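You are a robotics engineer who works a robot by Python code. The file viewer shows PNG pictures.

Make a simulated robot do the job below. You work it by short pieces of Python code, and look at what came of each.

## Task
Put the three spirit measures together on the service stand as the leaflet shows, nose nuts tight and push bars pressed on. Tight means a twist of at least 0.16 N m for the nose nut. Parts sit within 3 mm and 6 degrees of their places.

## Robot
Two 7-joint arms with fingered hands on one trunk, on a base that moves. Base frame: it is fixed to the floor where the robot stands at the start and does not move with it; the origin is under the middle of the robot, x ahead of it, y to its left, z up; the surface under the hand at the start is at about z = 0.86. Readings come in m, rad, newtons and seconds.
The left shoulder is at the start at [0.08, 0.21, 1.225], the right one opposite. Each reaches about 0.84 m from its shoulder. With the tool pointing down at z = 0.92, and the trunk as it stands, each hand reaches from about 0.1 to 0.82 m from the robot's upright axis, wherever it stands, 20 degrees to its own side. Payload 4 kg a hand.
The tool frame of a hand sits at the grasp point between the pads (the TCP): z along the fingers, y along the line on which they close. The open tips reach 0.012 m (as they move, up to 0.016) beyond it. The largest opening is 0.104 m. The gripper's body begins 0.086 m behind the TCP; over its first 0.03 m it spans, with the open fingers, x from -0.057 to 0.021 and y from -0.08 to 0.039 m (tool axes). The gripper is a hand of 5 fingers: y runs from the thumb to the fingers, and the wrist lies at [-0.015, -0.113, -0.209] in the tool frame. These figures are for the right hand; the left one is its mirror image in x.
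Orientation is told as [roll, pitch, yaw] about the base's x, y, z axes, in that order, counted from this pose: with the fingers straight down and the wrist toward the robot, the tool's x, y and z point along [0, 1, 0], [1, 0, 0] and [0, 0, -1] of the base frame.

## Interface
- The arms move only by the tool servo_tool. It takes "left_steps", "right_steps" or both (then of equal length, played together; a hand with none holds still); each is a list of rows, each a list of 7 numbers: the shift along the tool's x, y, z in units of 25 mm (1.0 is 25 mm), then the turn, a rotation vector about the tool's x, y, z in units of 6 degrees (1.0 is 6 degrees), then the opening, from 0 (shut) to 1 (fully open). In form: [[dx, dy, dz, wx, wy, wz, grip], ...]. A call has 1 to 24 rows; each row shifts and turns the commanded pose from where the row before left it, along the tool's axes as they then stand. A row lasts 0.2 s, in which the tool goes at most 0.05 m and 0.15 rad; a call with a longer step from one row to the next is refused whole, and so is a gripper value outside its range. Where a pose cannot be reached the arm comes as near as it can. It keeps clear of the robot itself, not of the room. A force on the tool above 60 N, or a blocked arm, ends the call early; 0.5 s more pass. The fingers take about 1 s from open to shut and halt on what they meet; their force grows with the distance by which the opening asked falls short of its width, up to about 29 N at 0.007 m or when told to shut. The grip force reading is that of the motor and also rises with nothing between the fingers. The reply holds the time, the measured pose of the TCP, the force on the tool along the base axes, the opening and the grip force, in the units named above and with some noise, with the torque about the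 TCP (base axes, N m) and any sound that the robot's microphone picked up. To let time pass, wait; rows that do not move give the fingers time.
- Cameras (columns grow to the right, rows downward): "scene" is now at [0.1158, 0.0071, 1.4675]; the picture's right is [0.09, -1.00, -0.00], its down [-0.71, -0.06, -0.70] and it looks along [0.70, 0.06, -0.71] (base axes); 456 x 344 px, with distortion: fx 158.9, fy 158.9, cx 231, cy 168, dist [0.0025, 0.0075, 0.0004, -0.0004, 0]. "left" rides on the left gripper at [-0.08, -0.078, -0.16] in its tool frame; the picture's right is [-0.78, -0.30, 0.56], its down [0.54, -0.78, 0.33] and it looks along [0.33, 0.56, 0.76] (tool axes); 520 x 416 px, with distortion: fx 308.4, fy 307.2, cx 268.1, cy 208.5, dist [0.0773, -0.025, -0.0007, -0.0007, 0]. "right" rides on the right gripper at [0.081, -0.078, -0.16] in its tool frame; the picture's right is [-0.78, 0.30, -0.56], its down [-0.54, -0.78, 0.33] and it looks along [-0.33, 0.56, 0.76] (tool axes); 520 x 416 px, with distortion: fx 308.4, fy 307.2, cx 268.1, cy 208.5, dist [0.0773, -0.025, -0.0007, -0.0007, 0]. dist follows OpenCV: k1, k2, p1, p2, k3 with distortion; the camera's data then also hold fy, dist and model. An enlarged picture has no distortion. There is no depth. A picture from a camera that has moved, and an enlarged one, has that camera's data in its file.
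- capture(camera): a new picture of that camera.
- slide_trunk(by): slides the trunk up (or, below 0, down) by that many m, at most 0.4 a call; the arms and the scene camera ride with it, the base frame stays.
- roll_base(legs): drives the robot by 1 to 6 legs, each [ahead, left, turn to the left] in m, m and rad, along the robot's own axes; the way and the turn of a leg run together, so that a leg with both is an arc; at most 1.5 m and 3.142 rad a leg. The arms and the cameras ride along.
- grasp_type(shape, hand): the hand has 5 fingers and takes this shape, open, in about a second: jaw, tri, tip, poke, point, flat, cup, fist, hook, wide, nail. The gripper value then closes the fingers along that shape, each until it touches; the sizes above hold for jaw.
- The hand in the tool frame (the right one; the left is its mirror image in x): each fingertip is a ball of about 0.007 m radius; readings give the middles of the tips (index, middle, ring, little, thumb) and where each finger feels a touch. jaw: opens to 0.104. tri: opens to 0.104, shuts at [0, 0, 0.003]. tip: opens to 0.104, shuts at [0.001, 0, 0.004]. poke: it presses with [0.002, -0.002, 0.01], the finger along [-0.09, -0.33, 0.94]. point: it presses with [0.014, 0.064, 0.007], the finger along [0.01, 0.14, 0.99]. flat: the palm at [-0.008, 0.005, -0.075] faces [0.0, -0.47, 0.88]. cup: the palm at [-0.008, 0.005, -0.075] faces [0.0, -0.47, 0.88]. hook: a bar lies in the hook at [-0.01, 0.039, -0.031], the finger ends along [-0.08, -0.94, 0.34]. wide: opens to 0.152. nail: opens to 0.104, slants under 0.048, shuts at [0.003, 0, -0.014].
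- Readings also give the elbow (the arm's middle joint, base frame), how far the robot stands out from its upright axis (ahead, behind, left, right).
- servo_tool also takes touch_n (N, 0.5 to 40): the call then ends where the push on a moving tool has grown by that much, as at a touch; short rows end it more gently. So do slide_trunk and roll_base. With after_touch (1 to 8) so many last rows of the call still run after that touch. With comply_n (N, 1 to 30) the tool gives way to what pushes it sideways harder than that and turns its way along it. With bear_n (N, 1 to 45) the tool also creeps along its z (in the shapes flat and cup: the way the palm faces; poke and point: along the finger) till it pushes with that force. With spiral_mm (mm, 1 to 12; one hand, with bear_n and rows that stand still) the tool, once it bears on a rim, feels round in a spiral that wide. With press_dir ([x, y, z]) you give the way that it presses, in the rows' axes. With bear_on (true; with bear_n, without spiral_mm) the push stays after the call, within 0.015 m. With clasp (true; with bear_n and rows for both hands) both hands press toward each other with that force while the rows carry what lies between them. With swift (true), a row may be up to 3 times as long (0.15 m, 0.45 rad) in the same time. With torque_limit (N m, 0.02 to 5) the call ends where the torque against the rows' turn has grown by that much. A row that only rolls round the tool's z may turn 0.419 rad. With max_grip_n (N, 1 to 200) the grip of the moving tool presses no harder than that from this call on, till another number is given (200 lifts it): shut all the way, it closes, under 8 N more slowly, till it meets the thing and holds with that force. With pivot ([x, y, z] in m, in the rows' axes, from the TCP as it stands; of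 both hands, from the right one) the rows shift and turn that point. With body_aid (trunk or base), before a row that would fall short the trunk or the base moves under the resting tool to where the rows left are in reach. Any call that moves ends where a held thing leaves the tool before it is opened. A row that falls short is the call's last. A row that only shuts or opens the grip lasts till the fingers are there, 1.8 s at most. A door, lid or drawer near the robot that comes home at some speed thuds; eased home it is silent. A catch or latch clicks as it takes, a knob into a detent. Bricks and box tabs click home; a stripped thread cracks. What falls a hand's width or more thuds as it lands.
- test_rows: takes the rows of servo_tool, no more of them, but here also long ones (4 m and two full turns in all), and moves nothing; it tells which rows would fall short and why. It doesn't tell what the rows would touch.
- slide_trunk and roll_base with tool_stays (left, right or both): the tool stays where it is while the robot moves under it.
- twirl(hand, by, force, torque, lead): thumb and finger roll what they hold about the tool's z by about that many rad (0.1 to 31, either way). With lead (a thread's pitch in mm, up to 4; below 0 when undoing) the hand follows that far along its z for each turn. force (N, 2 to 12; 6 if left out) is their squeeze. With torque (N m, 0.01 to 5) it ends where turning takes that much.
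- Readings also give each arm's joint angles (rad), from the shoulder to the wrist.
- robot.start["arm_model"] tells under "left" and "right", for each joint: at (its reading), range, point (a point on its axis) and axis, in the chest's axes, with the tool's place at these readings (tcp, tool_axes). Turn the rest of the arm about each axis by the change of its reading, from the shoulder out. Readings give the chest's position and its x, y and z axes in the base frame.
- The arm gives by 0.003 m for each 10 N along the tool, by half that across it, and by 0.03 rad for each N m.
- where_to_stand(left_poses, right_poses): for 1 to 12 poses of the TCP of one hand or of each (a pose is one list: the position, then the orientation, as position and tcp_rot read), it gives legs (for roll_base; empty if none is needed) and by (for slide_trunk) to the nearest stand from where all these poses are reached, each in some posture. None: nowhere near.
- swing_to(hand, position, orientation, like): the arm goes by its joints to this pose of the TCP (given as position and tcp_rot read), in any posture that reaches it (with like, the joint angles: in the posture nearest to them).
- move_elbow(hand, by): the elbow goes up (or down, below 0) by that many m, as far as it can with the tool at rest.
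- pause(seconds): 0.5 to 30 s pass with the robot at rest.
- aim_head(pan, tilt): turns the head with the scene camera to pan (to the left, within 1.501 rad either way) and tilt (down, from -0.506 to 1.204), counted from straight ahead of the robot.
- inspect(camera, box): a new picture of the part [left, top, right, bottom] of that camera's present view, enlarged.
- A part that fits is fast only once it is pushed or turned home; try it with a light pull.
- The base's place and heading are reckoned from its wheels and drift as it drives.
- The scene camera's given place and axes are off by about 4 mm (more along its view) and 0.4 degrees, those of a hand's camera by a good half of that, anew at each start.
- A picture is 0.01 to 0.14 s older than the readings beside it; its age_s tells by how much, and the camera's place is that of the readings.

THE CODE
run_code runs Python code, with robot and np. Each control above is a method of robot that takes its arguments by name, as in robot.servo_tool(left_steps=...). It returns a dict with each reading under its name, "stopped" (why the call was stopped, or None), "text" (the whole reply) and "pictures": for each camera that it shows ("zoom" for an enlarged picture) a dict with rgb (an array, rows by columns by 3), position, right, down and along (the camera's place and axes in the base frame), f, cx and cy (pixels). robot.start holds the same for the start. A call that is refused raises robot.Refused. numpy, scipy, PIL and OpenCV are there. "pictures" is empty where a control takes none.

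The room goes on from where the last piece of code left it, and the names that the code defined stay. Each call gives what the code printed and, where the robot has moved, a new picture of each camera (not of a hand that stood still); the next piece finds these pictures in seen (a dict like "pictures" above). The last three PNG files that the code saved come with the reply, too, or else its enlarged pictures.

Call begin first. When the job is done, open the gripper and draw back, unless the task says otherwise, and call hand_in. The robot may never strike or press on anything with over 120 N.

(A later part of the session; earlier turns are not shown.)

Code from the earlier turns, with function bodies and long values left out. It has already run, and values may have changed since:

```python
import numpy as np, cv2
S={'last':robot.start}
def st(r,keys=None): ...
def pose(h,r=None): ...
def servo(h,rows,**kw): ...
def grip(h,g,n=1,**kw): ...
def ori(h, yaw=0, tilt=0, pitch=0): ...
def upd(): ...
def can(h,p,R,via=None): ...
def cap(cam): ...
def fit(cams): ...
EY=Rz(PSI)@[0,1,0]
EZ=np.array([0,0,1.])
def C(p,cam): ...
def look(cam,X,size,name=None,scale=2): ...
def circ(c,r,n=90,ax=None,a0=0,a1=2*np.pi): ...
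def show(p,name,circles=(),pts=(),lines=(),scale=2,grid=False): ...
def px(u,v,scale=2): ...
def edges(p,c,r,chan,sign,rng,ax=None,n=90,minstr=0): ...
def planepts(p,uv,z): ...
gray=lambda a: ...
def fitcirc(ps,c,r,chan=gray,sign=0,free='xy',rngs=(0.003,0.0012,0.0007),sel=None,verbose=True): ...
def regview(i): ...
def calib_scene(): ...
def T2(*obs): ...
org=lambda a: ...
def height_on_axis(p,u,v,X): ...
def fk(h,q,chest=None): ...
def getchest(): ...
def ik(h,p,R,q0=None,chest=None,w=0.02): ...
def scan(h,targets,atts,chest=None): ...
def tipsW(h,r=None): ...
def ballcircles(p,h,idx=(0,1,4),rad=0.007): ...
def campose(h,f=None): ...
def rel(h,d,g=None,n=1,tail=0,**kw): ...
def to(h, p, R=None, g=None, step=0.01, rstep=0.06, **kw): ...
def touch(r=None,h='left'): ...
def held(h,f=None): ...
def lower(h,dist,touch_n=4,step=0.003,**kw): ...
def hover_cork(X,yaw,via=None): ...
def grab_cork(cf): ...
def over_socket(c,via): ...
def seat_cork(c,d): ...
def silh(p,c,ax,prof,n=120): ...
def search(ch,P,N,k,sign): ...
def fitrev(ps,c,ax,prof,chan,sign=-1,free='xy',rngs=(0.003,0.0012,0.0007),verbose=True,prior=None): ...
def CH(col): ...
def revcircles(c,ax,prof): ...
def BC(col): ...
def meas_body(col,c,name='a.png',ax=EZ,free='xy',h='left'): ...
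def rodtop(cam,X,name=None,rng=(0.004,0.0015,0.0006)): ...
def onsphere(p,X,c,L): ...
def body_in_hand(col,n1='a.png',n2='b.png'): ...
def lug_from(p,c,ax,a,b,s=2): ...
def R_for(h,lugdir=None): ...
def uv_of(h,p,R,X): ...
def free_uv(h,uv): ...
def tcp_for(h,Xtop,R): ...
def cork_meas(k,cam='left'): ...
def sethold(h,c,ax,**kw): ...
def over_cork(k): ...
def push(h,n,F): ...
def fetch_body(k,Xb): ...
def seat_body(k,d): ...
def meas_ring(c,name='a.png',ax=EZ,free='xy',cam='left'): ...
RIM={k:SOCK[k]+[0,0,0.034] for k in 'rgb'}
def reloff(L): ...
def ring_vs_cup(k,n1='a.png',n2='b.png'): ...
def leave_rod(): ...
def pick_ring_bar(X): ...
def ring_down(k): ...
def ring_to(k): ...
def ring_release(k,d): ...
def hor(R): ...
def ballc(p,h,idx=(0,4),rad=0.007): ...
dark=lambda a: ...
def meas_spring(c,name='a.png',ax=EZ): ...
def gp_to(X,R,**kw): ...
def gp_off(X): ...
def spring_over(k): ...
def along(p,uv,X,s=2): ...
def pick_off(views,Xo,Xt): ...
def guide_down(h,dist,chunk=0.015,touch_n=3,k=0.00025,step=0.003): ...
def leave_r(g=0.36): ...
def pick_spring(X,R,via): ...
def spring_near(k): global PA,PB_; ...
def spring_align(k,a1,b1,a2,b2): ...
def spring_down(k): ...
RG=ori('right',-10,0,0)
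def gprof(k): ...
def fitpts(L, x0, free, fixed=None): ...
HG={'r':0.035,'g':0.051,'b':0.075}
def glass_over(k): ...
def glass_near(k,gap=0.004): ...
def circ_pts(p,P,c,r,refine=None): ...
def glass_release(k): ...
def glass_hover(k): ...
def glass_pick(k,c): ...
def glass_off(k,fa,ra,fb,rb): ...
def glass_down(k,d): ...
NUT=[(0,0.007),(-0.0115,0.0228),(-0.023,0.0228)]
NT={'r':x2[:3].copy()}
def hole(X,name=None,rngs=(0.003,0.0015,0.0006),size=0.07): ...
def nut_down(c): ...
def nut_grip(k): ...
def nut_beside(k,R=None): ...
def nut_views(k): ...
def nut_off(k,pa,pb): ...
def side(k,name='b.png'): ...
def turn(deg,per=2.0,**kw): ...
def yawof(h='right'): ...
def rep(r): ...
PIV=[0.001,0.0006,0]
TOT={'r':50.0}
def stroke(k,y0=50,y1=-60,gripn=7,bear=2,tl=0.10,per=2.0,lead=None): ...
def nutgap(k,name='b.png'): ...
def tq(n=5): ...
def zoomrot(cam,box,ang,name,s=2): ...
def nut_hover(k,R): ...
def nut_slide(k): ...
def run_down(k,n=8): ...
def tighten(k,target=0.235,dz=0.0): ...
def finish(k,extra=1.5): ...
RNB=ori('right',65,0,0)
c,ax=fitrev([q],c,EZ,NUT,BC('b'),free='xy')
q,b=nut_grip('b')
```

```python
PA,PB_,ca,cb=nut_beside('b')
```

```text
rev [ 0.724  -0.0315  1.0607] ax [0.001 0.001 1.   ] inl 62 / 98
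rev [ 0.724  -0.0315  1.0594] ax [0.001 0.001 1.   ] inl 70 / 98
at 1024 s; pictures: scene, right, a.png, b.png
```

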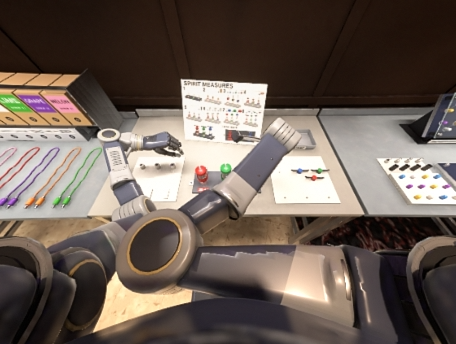

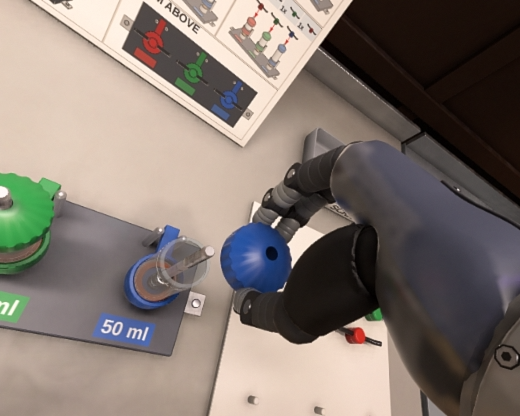

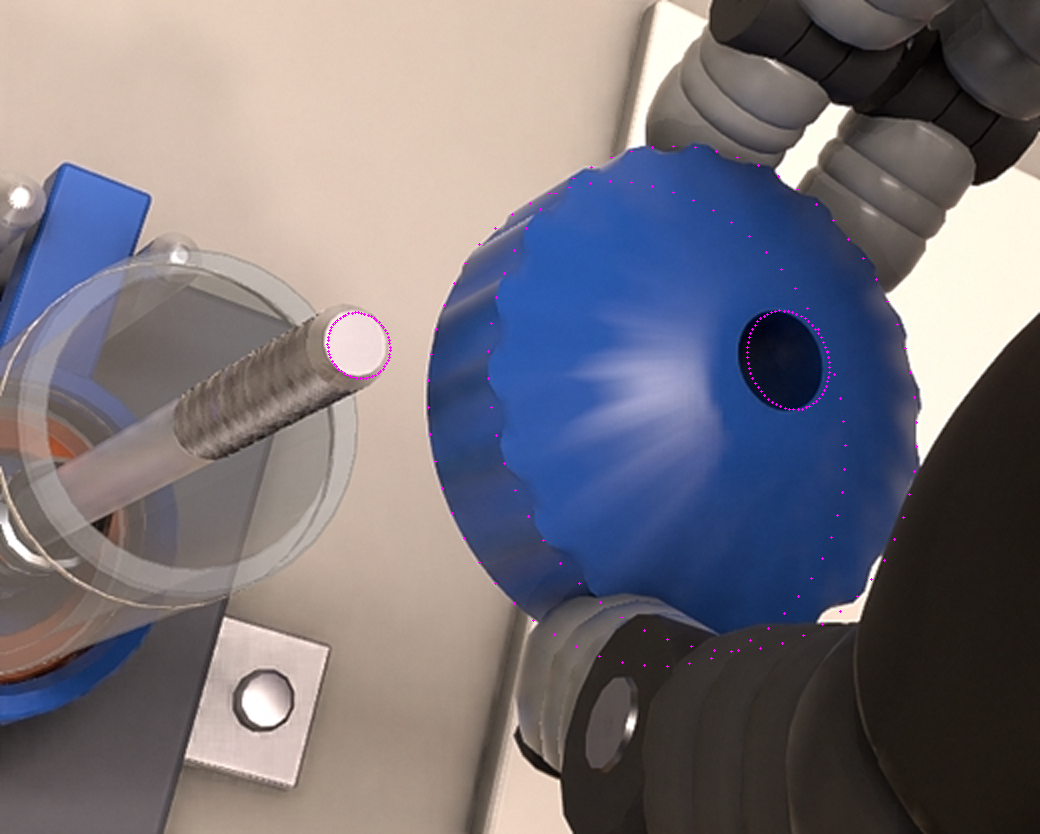

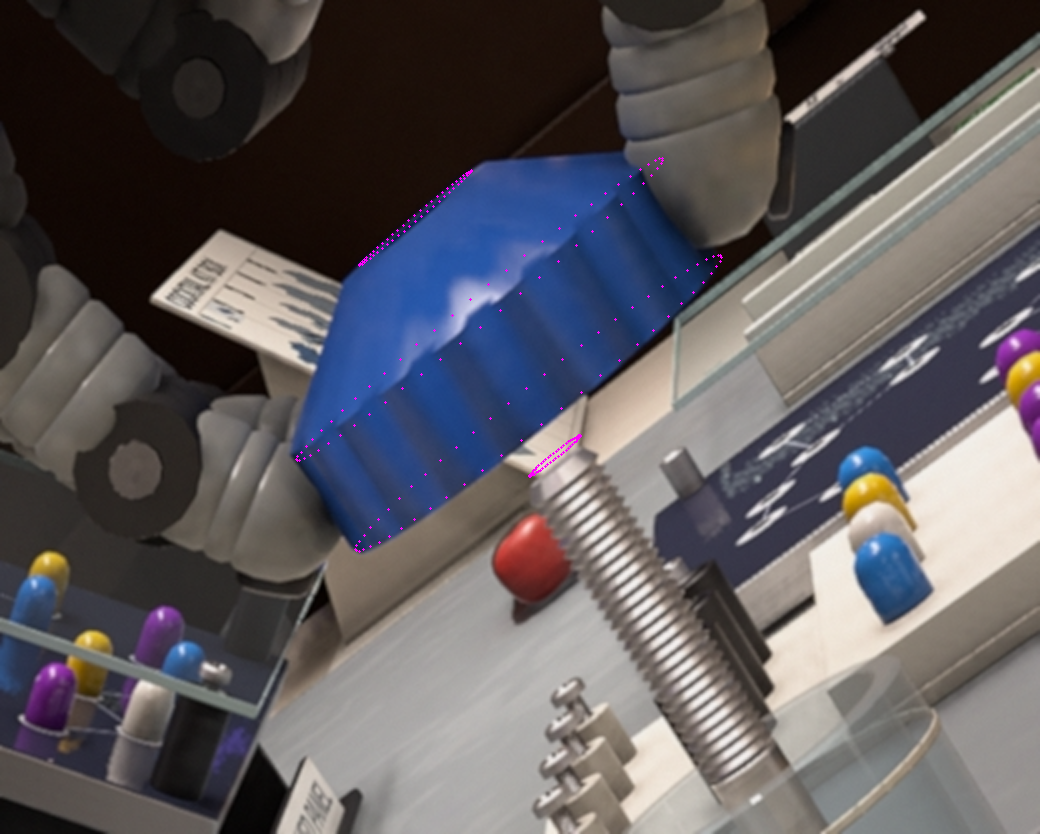

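```python
print(S['last']['right_elbow'],S['last']['right_joint angles'])
d=nut_off('b',(357,343),(557,462))
rel('right',[-d[0],-d[1],-(d[2]-0.0065)],n=4,tail=2)
side('b')
c,ax=held('right');a=look('right',c-[0,0,0.03],0.09)
ca,_=fitrev([a],c,ax,NUT,BC('b'),free='xy');show(a,'a.png',circles=revcircles(ca,ax,NUT[1:])+[(np.r_[ca[:2],0.996],0.018),(np.r_[ca[:2],0.925],0.0228)])
p0,Ra=pose('right')
for yaw in (-60,50): print(yaw,can('right',p0-[0,0,0.04],ori('right',yaw,0,0)))
```

```text
[0.3949, 0.1939, 1.267] [-1.307, 1.52, 1.628, 1.948, -1.168, -0.972, -0.579]
mouth - rod top [ -0.4717 -28.5474   7.509 ] [0.09, 0.09]
rev [ 0.7237 -0.003   1.0593] ax [ 0.001 -0.002  1.   ] inl 70 / 80
nut top - rod top 25.798751648309803
rev [ 0.723  -0.003   1.0601] ax [ 0.001 -0.002  1.   ] inl 60 / 98
-60 (True, 'every row is in reach')
50 (True, 'every row is in reach')
at 1026 s; pictures: scene, right, b.png, a.png
```

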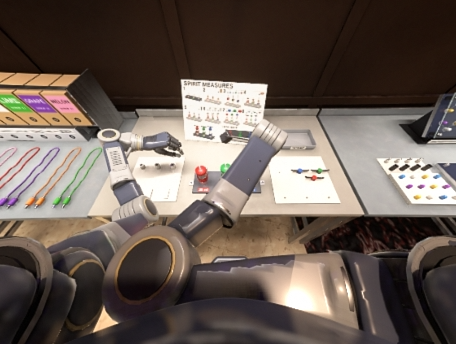

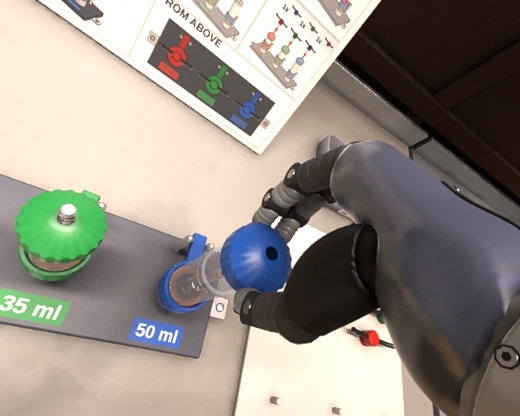

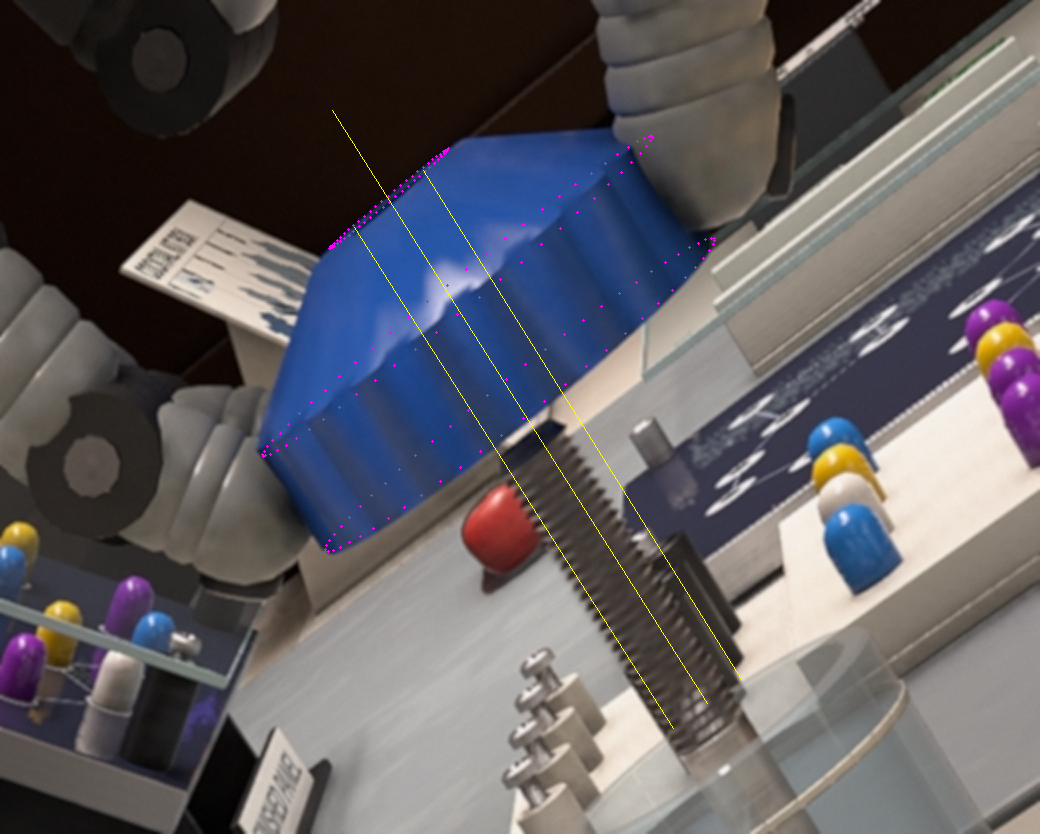

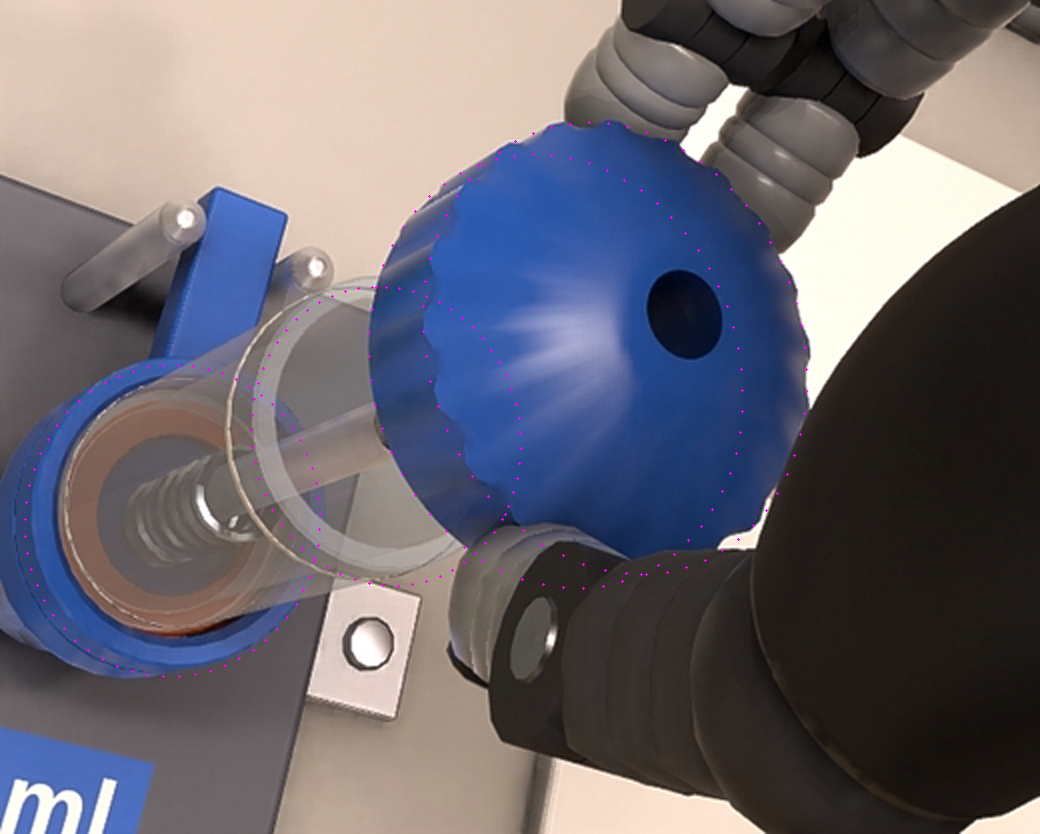

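```python
rel('right',[0.0008,0,0.012],n=2)
r=st(robot.move_elbow(hand='right',by=-0.15));print(r['right_elbow'],r['right_joint angles'],r['stopped'])
rel('right',-0.028*EY+[0,0,-0.011],n=4,tail=1)
PA,PB_,ca,cb=nut_views('b')
```

```text
[0.3852, 0.1494, 1.1275] [-1.297, 1.042, 1.204, 1.916, -0.998, -1.419, -0.215] None
rev [ 0.722  -0.0305  1.0598] ax [-0.    -0.001  1.   ] inl 61 / 99
rev [ 0.7222 -0.0305  1.0599] ax [-0.    -0.001  1.   ] inl 68 / 99
at 1030 s; pictures: scene, right, a.png, b.png
```

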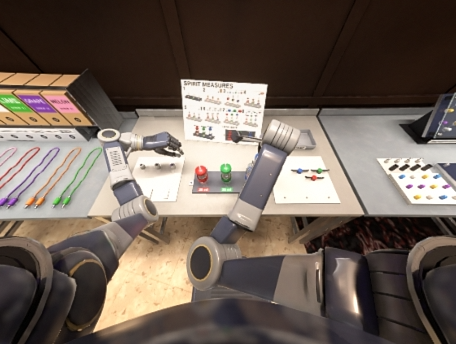

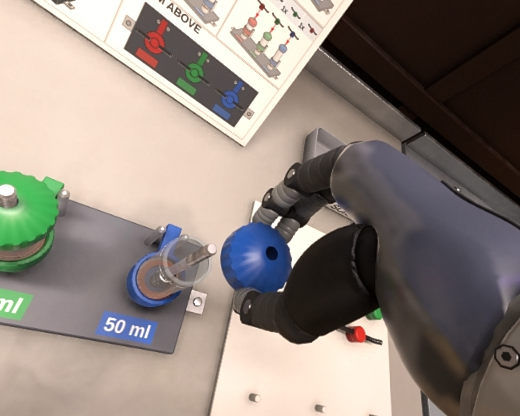

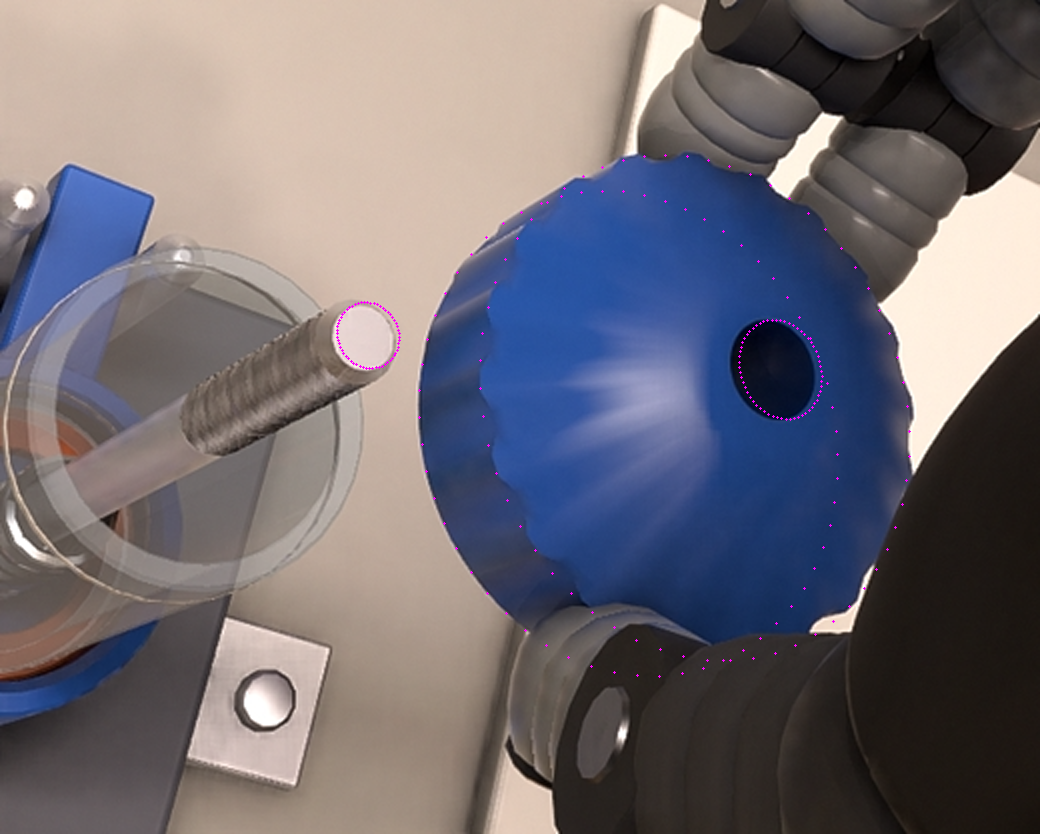

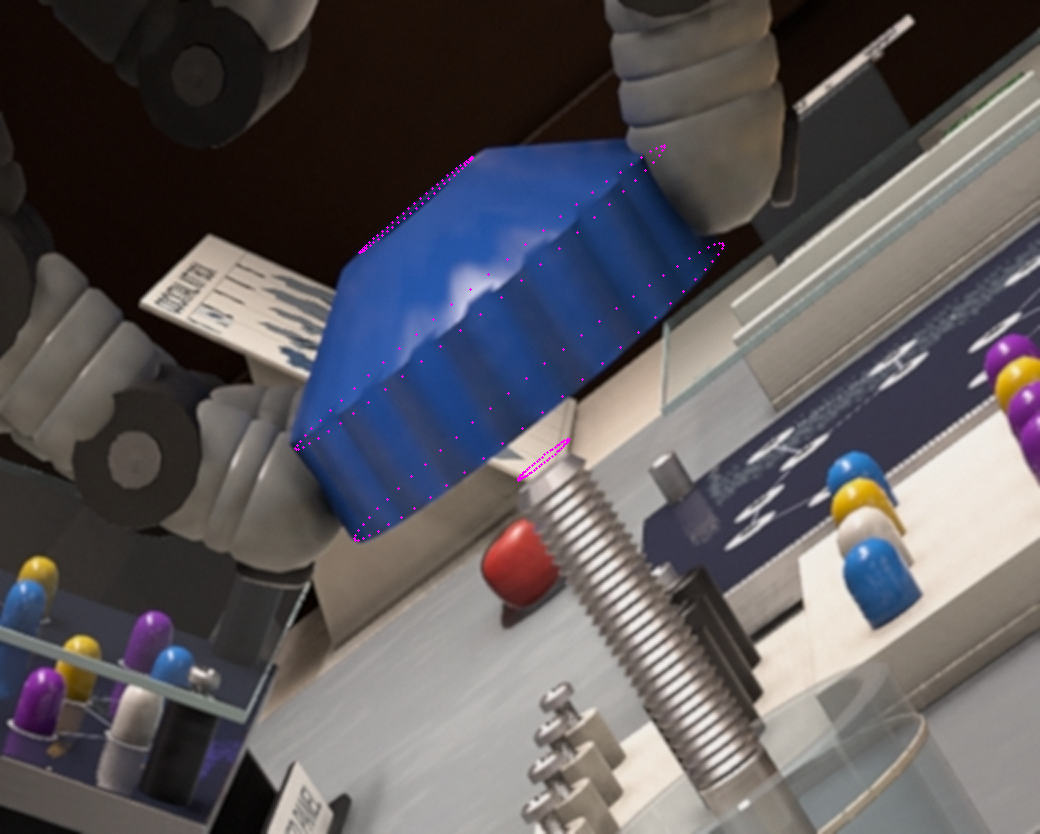

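```python
d=nut_off('b',(364,339),(547,466))
rel('right',[-d[0]+0.0003,-d[1],-(d[2]-0.0065)],n=4,tail=2)
side('b')
c,ax=held('right');a=look('right',c-[0,0,0.03],0.09)
ca,_=fitrev([a],c,ax,NUT,BC('b'),free='xy');show(a,'a.png',circles=revcircles(ca,ax,NUT[1:])+[(np.r_[ca[:2],0.996],0.018),(np.r_[ca[:2],0.925],0.0228),(np.r_[ca[:2],1.0],0.004)])
```

```text
mouth - rod top [ -2.2537 -26.8196   8.1767] [0.02, 0.02]
rev [ 0.7249 -0.0034  1.0589] ax [ 0.001 -0.001  1.   ] inl 74 / 85
nut top - rod top 25.415689618883963
rev [ 0.7237 -0.0027  1.06  ] ax [ 0.001 -0.001  1.   ] inl 55 / 97
at 1031 s; pictures: scene, right, b.png, a.png
```

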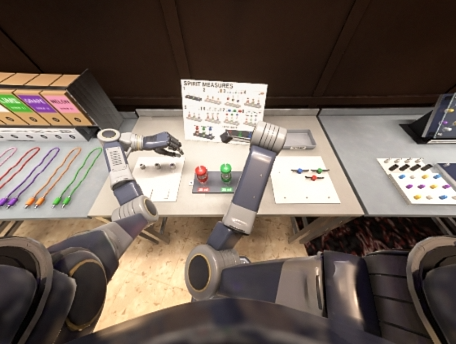

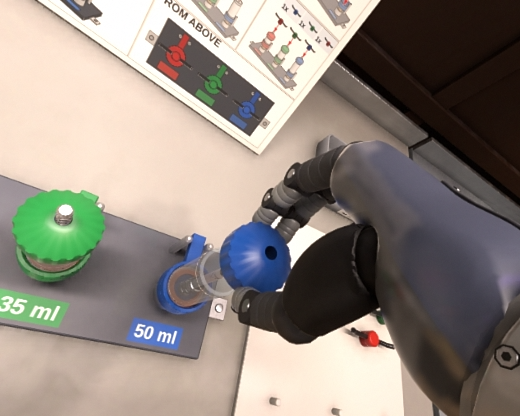

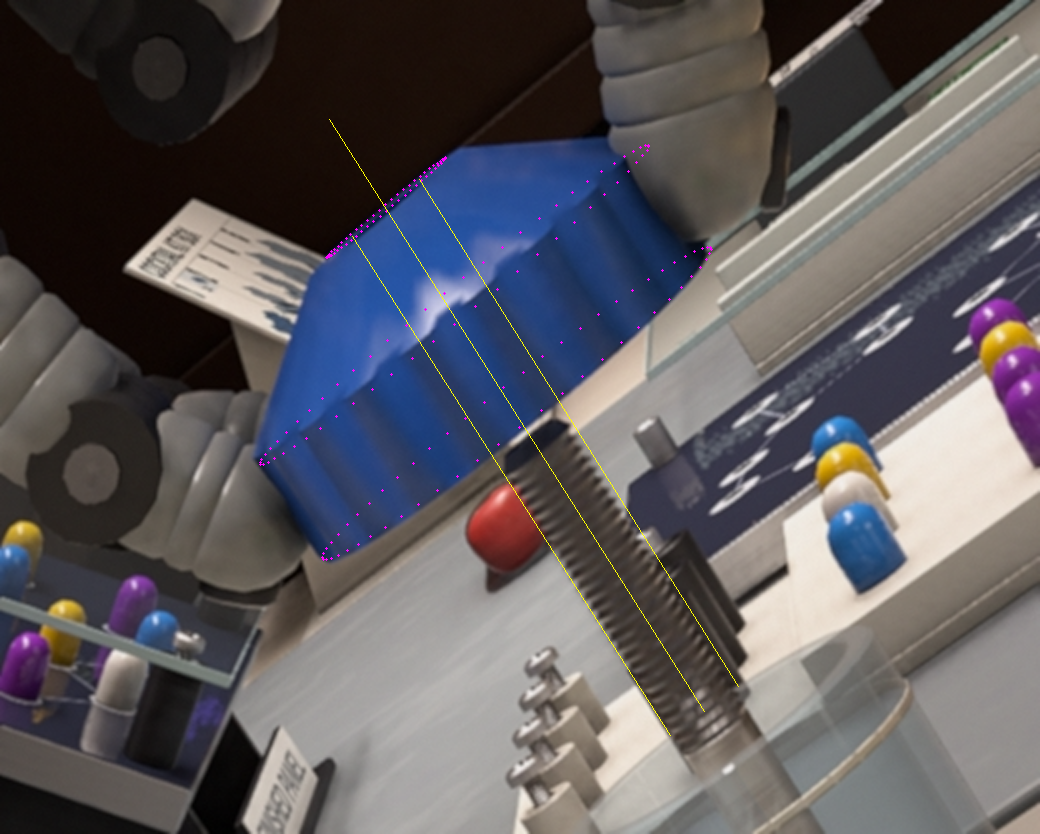

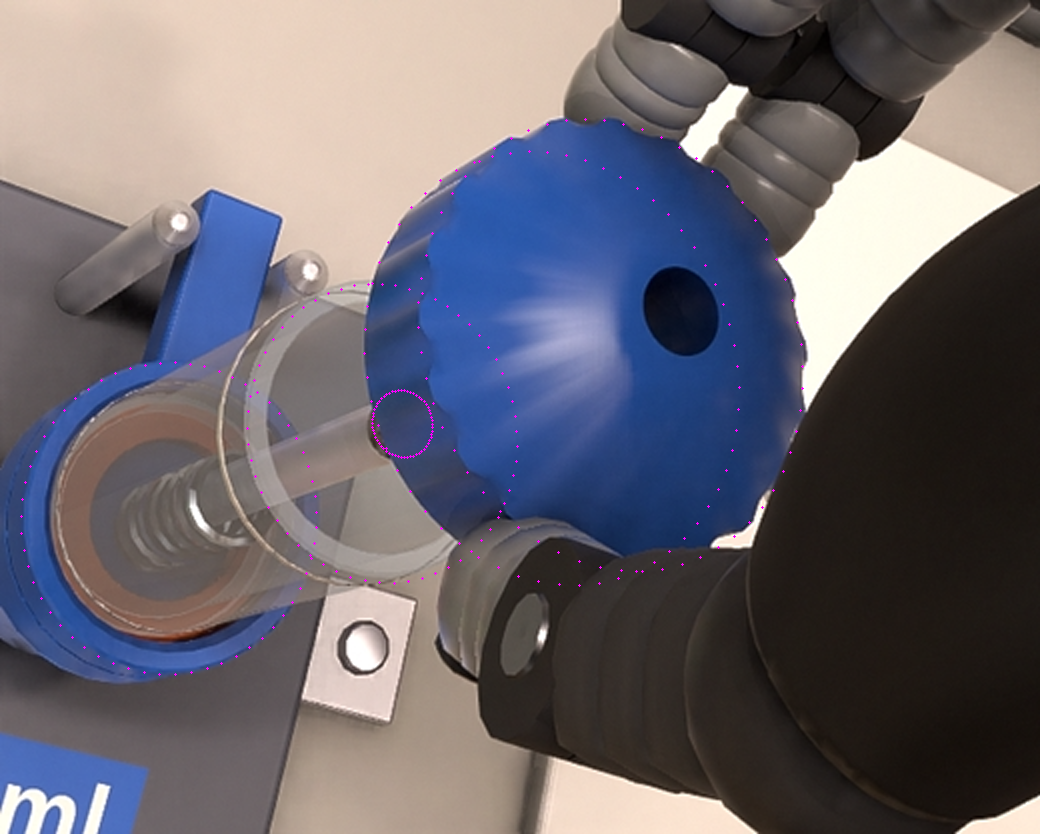

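```python
A1=look('right',RIM['b']+[0,0,0.004],0.06);A2=look('right',RIM['b']+[0,0,0.066],0.06)
B2=look('left',RIM['b']+[0,0,0.066],0.06)
show(A1,'a.png');show(A2,'b.png');show(B2,'c.png')
```

```text
at 1031 s; pictures: a.png, b.png, c.png
```

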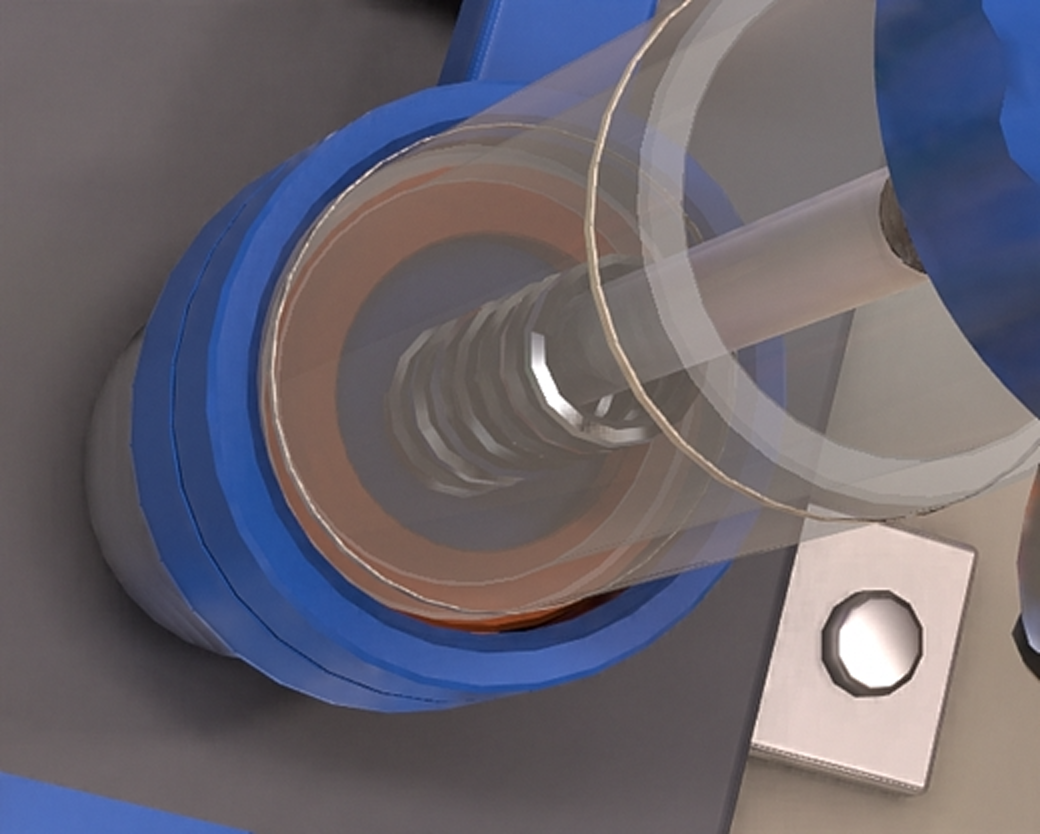

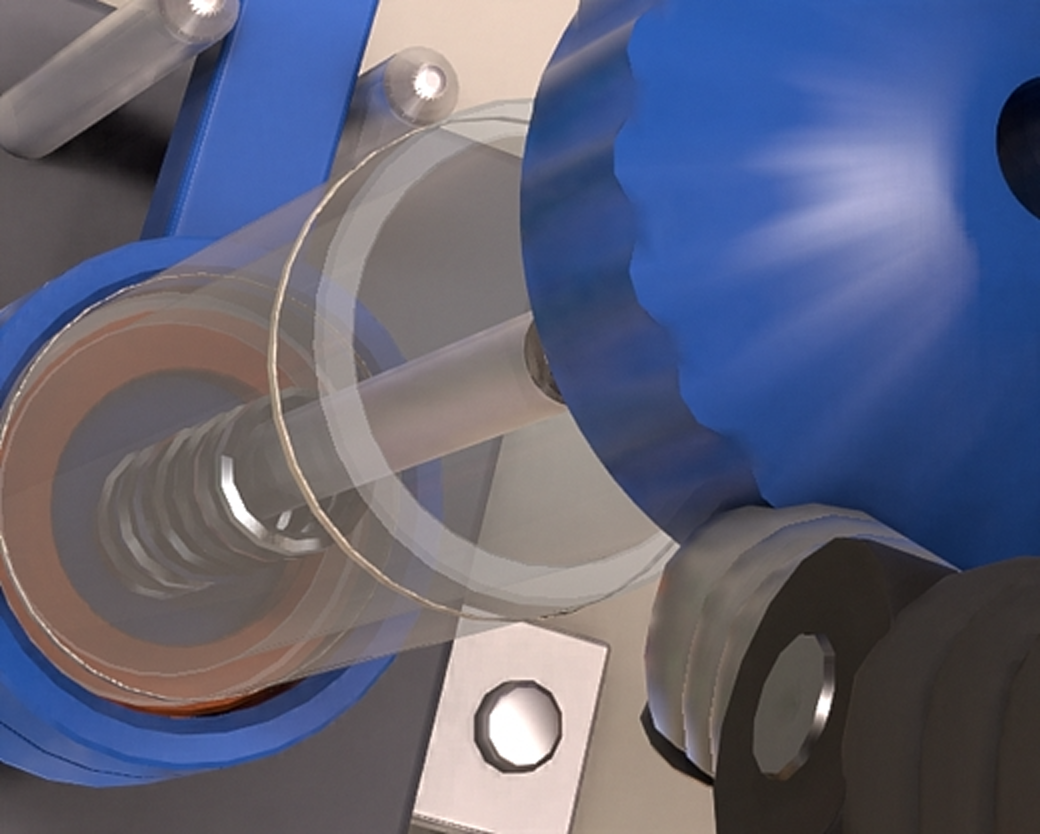

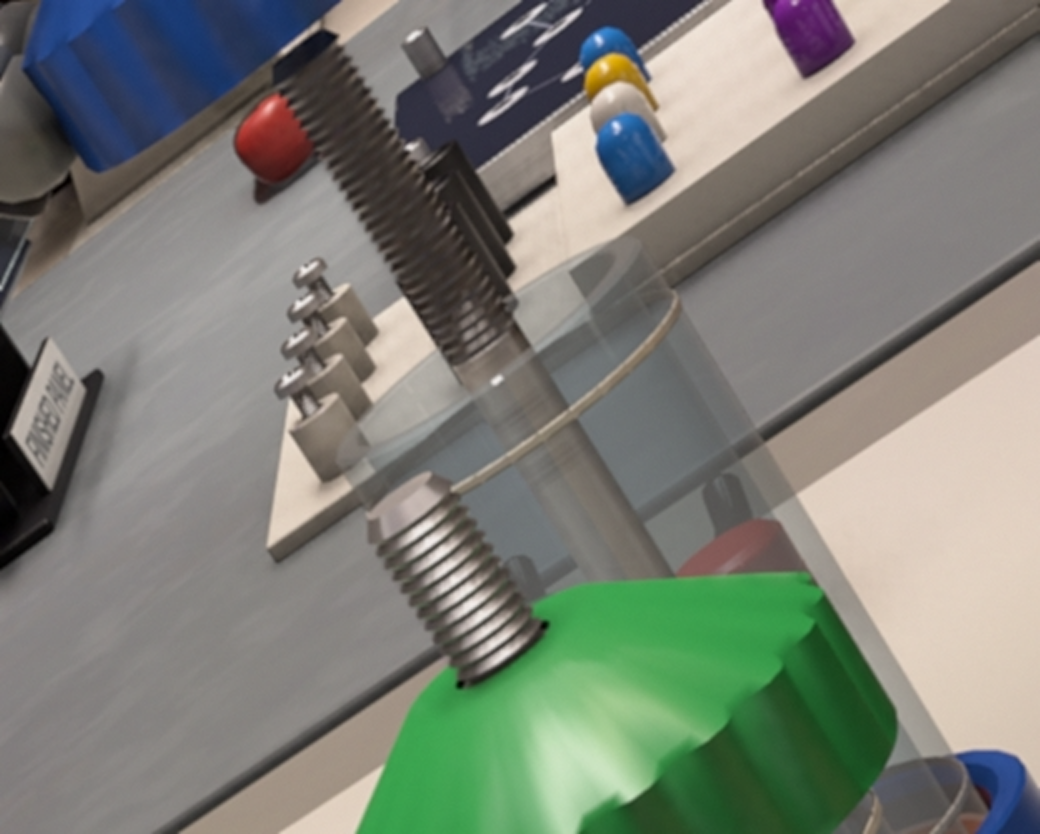

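```python
lo=circ_pts(A1,[(272,380),(300,255),(380,163),(490,124),(290,470),(360,570),(440,608),(500,612)],RIM['b']+[0,0,0.003],0.0182)
rm=circ_pts(A1,[(207,400),(235,270),(320,150),(420,90),(490,81),(230,520),(320,640),(420,688),(500,694),(620,660),(720,580)],RIM['b'],0.0228)
up=circ_pts(A2,[(272,350),(290,265),(340,185),(440,122),(280,440),(340,545),(430,605),(520,620),(600,600)],RIM['b']+[0,0,0.064],0.0182)
tp=circ_pts(A2,[(314,340),(330,250),(400,150),(520,100),(345,480),(430,575),(560,612)],RIM['b']+[0,0,0.071],0.018)
print('lower mark - rim',(lo-rm)*1000,'upper',(up-rm)*1000,'top',(tp-rm)*1000,'nut',(ca-rm)*1000)
```

```text
[ 0.7243 -0.0021  0.928 ] [-0.09 -0.08  0.01  0.08 -0.    0.29  0.09 -0.23]
   [ 0.7237 -0.0031  0.925 ] [-0.09 -0.33 -0.09  0.39  0.23  0.13  0.28  0.19 -0.03 -0.18  0.11]
   [ 0.7241 -0.0022  0.989 ] [-0.06 -0.17 -0.21  0.05  0.24  0.16 -0.06 -0.13 -0.13]
   [ 0.7238 -0.0022  0.996 ] [-0.09 -0.05 -0.05  0.16  0.13  0.11 -0.07]
lower mark - rim [0.5999 0.9773 3.    ] upper [ 0.4169  0.9435 64.    ] top [ 0.0401  0.903  71.    ] nut [  0.0082   0.3795 135.0136]
at 1031 s; pictures: none, as the robot has not moved
```

```python
nut_slide('b')
```

```text
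lowered 13.4 of 14.0 mm stop: None F [1.0, 0.3, -0.3] z 1.036 []
[-0.01, -0.21, -0.12] [-0.02, 0.0, 0.0]
lowered 15.0 of 14.0 mm stop: None F [0.1, 0.1, -0.4] z 1.0209 []
[-0.26, -0.29, -0.08] [-0.01, 0.03, 0.03]
lowered 10.5 of 14.0 mm stop: stopped in row 12 (right hand): the force on the tool changed by as much as was asked; the commanded pose now lies on the row's line, as far along as the tool got F [-0.3, -0.3, 1.5] z 1.0105 []
[0.07, 0.17, 1.47] [-0.02, -0.02, 0.02]
rev [ 0.7258 -0.006   1.0204] ax [ 0.002 -0.     1.   ] inl 65 / 96
nut top - rod top -13.12307480364372
at 1042 s; pictures: scene, right, b.png, a.png
```

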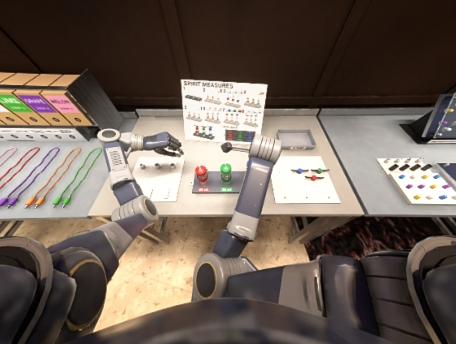

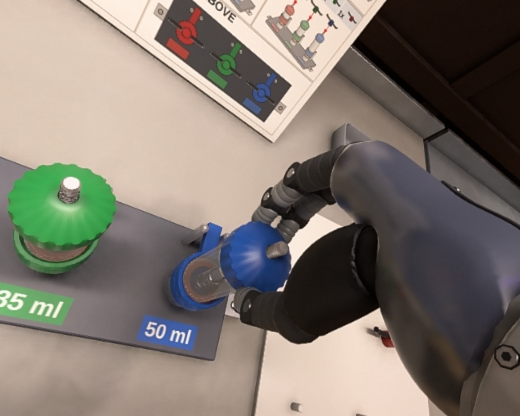

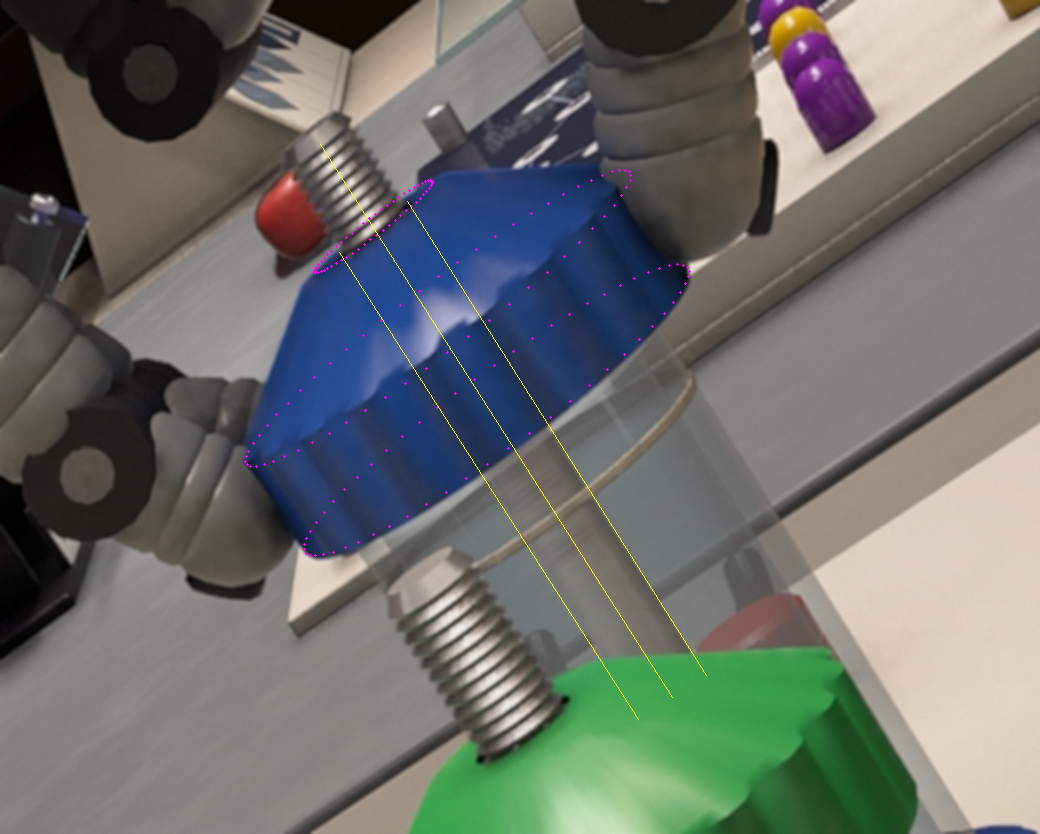

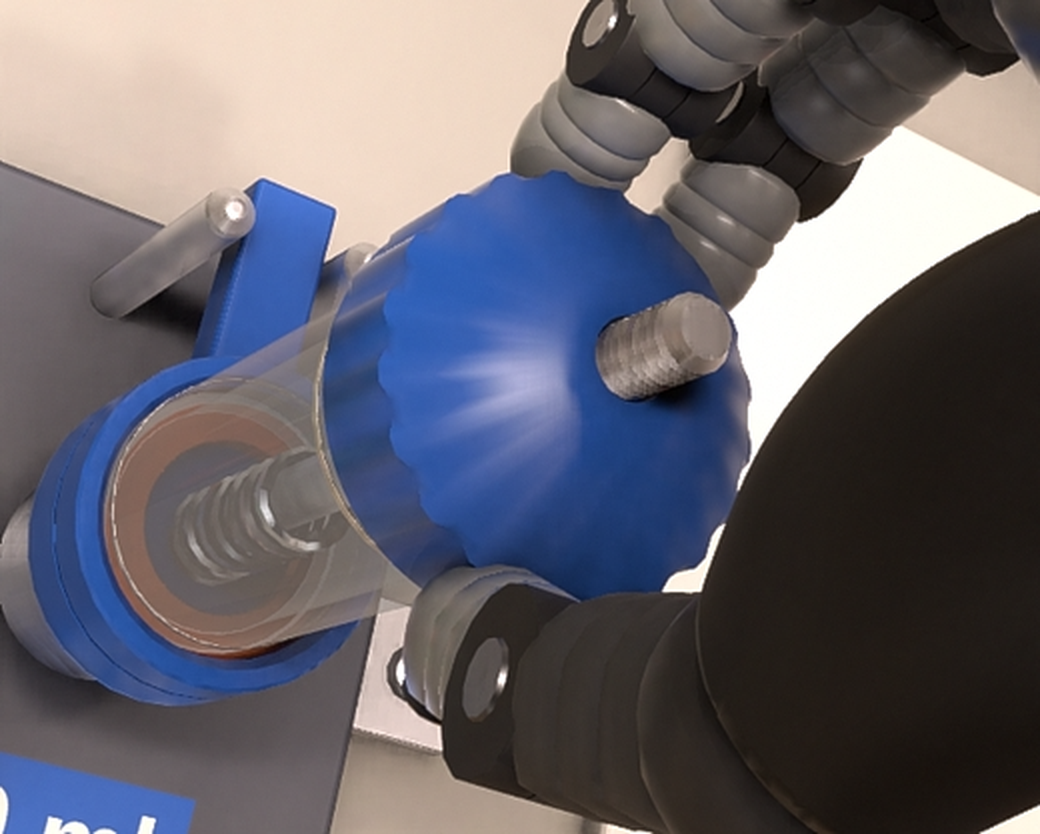

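```python
ya=yawof();r=turn(50,per=1.0,bear_n=3,torque_limit=0.12,pivot=PIV);rep(r);TOT['b']+=ya-yawof()
print(r['right_elbow'])
r=stroke('b',bear=2,gripn=9)
for i in range(2):
    if r['stopped']: break
    r=stroke('b',bear=0,lead=1.25,gripn=9);print(r['right_elbow'])
grip('right',0.56);turn(yawof()+10,per=3,pivot=PIV);upd()
side('b');
```

```text
yaw -60.0 z 1.0093 F [-0.1, -0.7, 3.5] T [-0.04, 0.0, 0.04] gf 12.8 None []
[0.3789, 0.1465, 1.122]
yaw -59.8 z 1.0086 F [-0.4, 0.9, 1.1] T [0.01, 0.02, 0.0] gf 9.1 None []
yaw -60.0 z 1.0084 F [0.2, 0.6, -0.1] T [0.03, 0.03, 0.03] gf 8.9 None []
[0.3799, 0.146, 1.1201]
yaw -59.9 z 1.0083 F [-0.1, 0.1, -0.1] T [0.01, 0.01, 0.03] gf 8.2 None []
[0.379, 0.1509, 1.1207]
rev [ 0.7261 -0.0051  1.0191] ax [-0.002  0.     1.   ] inl 85 / 117
nut top - rod top -14.4507926184676
at 1071 s; pictures: scene, right, b.png
```

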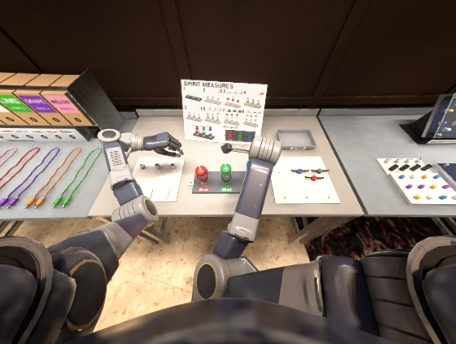

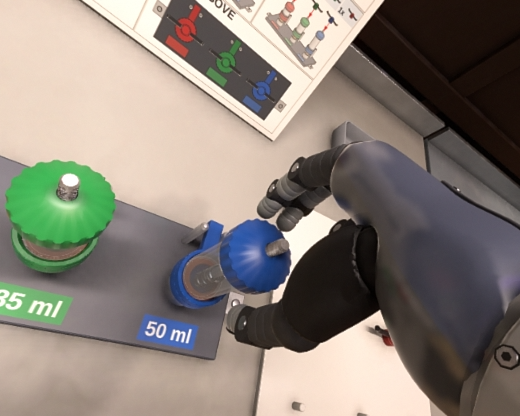

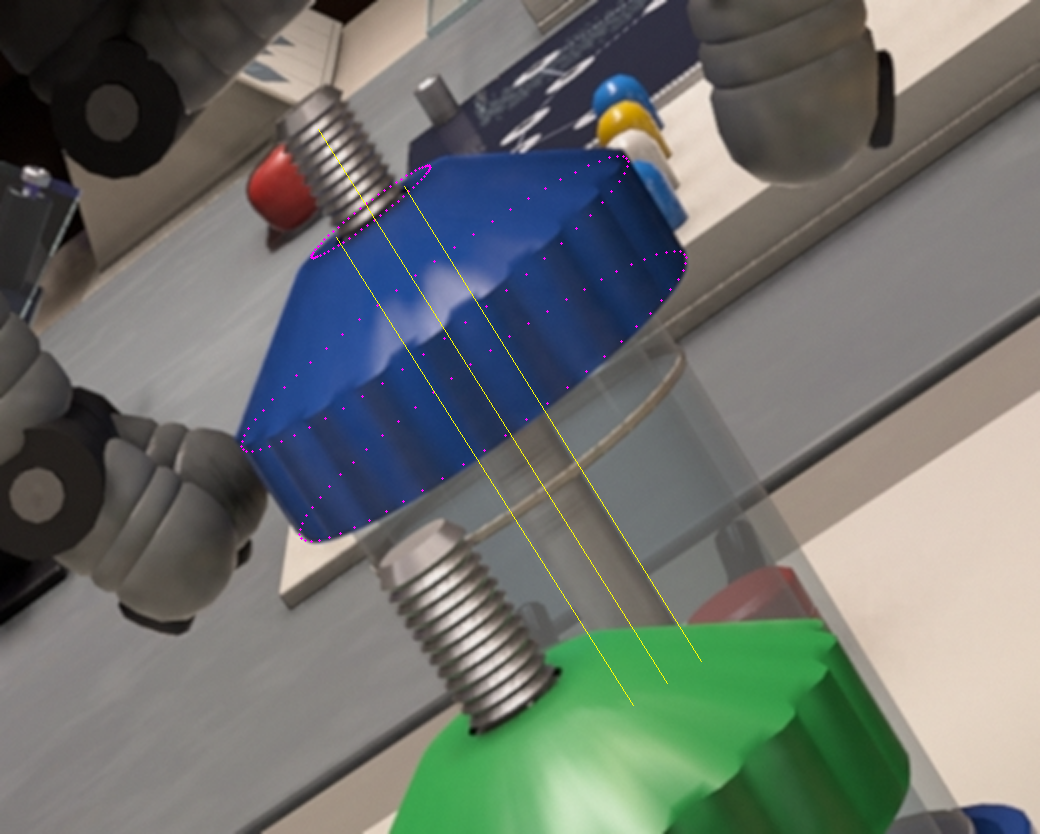

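```python
rel('right',[0,0,-0.001])
for i in range(8):
    r=stroke('b',bear=0,lead=1.3,gripn=9,per=1.5,tl=0.09)
    if r['stopped']: break
r=upd();rep(r);print(r.get('right_touch'),TOT)
side('b');
```

```text
yaw -59.8 z 1.0078 F [-0.6, 1.2, 0.0] T [0.04, 0.01, 0.03] gf 8.7 None []
yaw -59.8 z 1.0054 F [0.1, 0.2, 0.3] T [0.01, 0.03, 0.03] gf 8.9 None []
yaw -60.0 z 1.0074 F [0.3, -0.2, 0.2] T [0.05, 0.03, 0.0] gf 7.3 None []
yaw -59.9 z 1.0074 F [0.5, 0.6, -0.1] T [0.08, 0.01, 0.03] gf 9.0 None []
yaw -60.1 z 1.0076 F [1.1, 0.3, -0.2] T [0.06, 0.03, 0.04] gf 9.0 None []
yaw -60.1 z 1.0075 F [-0.1, 1.7, -0.3] T [0.08, 0.01, 0.06] gf 6.0 None []
yaw 0.7 z 1.0074 F [-1.0, 0.2, 1.2] T [-0.02, 0.03, 0.01] gf 8.8 stopped in row 8 (right hand): the torque grew by the amount asked; the commanded pose is now the measured one []
yaw 0.8 z 1.0079 F [0.6, 0.2, 1.2] T [0.0, 0.0, 0.02] gf 8.6 None []
[[0.0074, 0.022, 0.004], [-0.0068, 0.0201, 0.0043], None, None, [0.0014, -0.0211, 0.0033]] {'r': np.float64(1113.7476953236728), 'g': np.float64(1093.3016129865073), 'b': np.float64(1087.072824701711)}
rev [ 0.7253 -0.0042  1.0166] ax [0.003 0.002 1.   ] inl 59 / 99
nut top - rod top -16.918986666567104
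at 1129 s; pictures: scene, right, b.png
```

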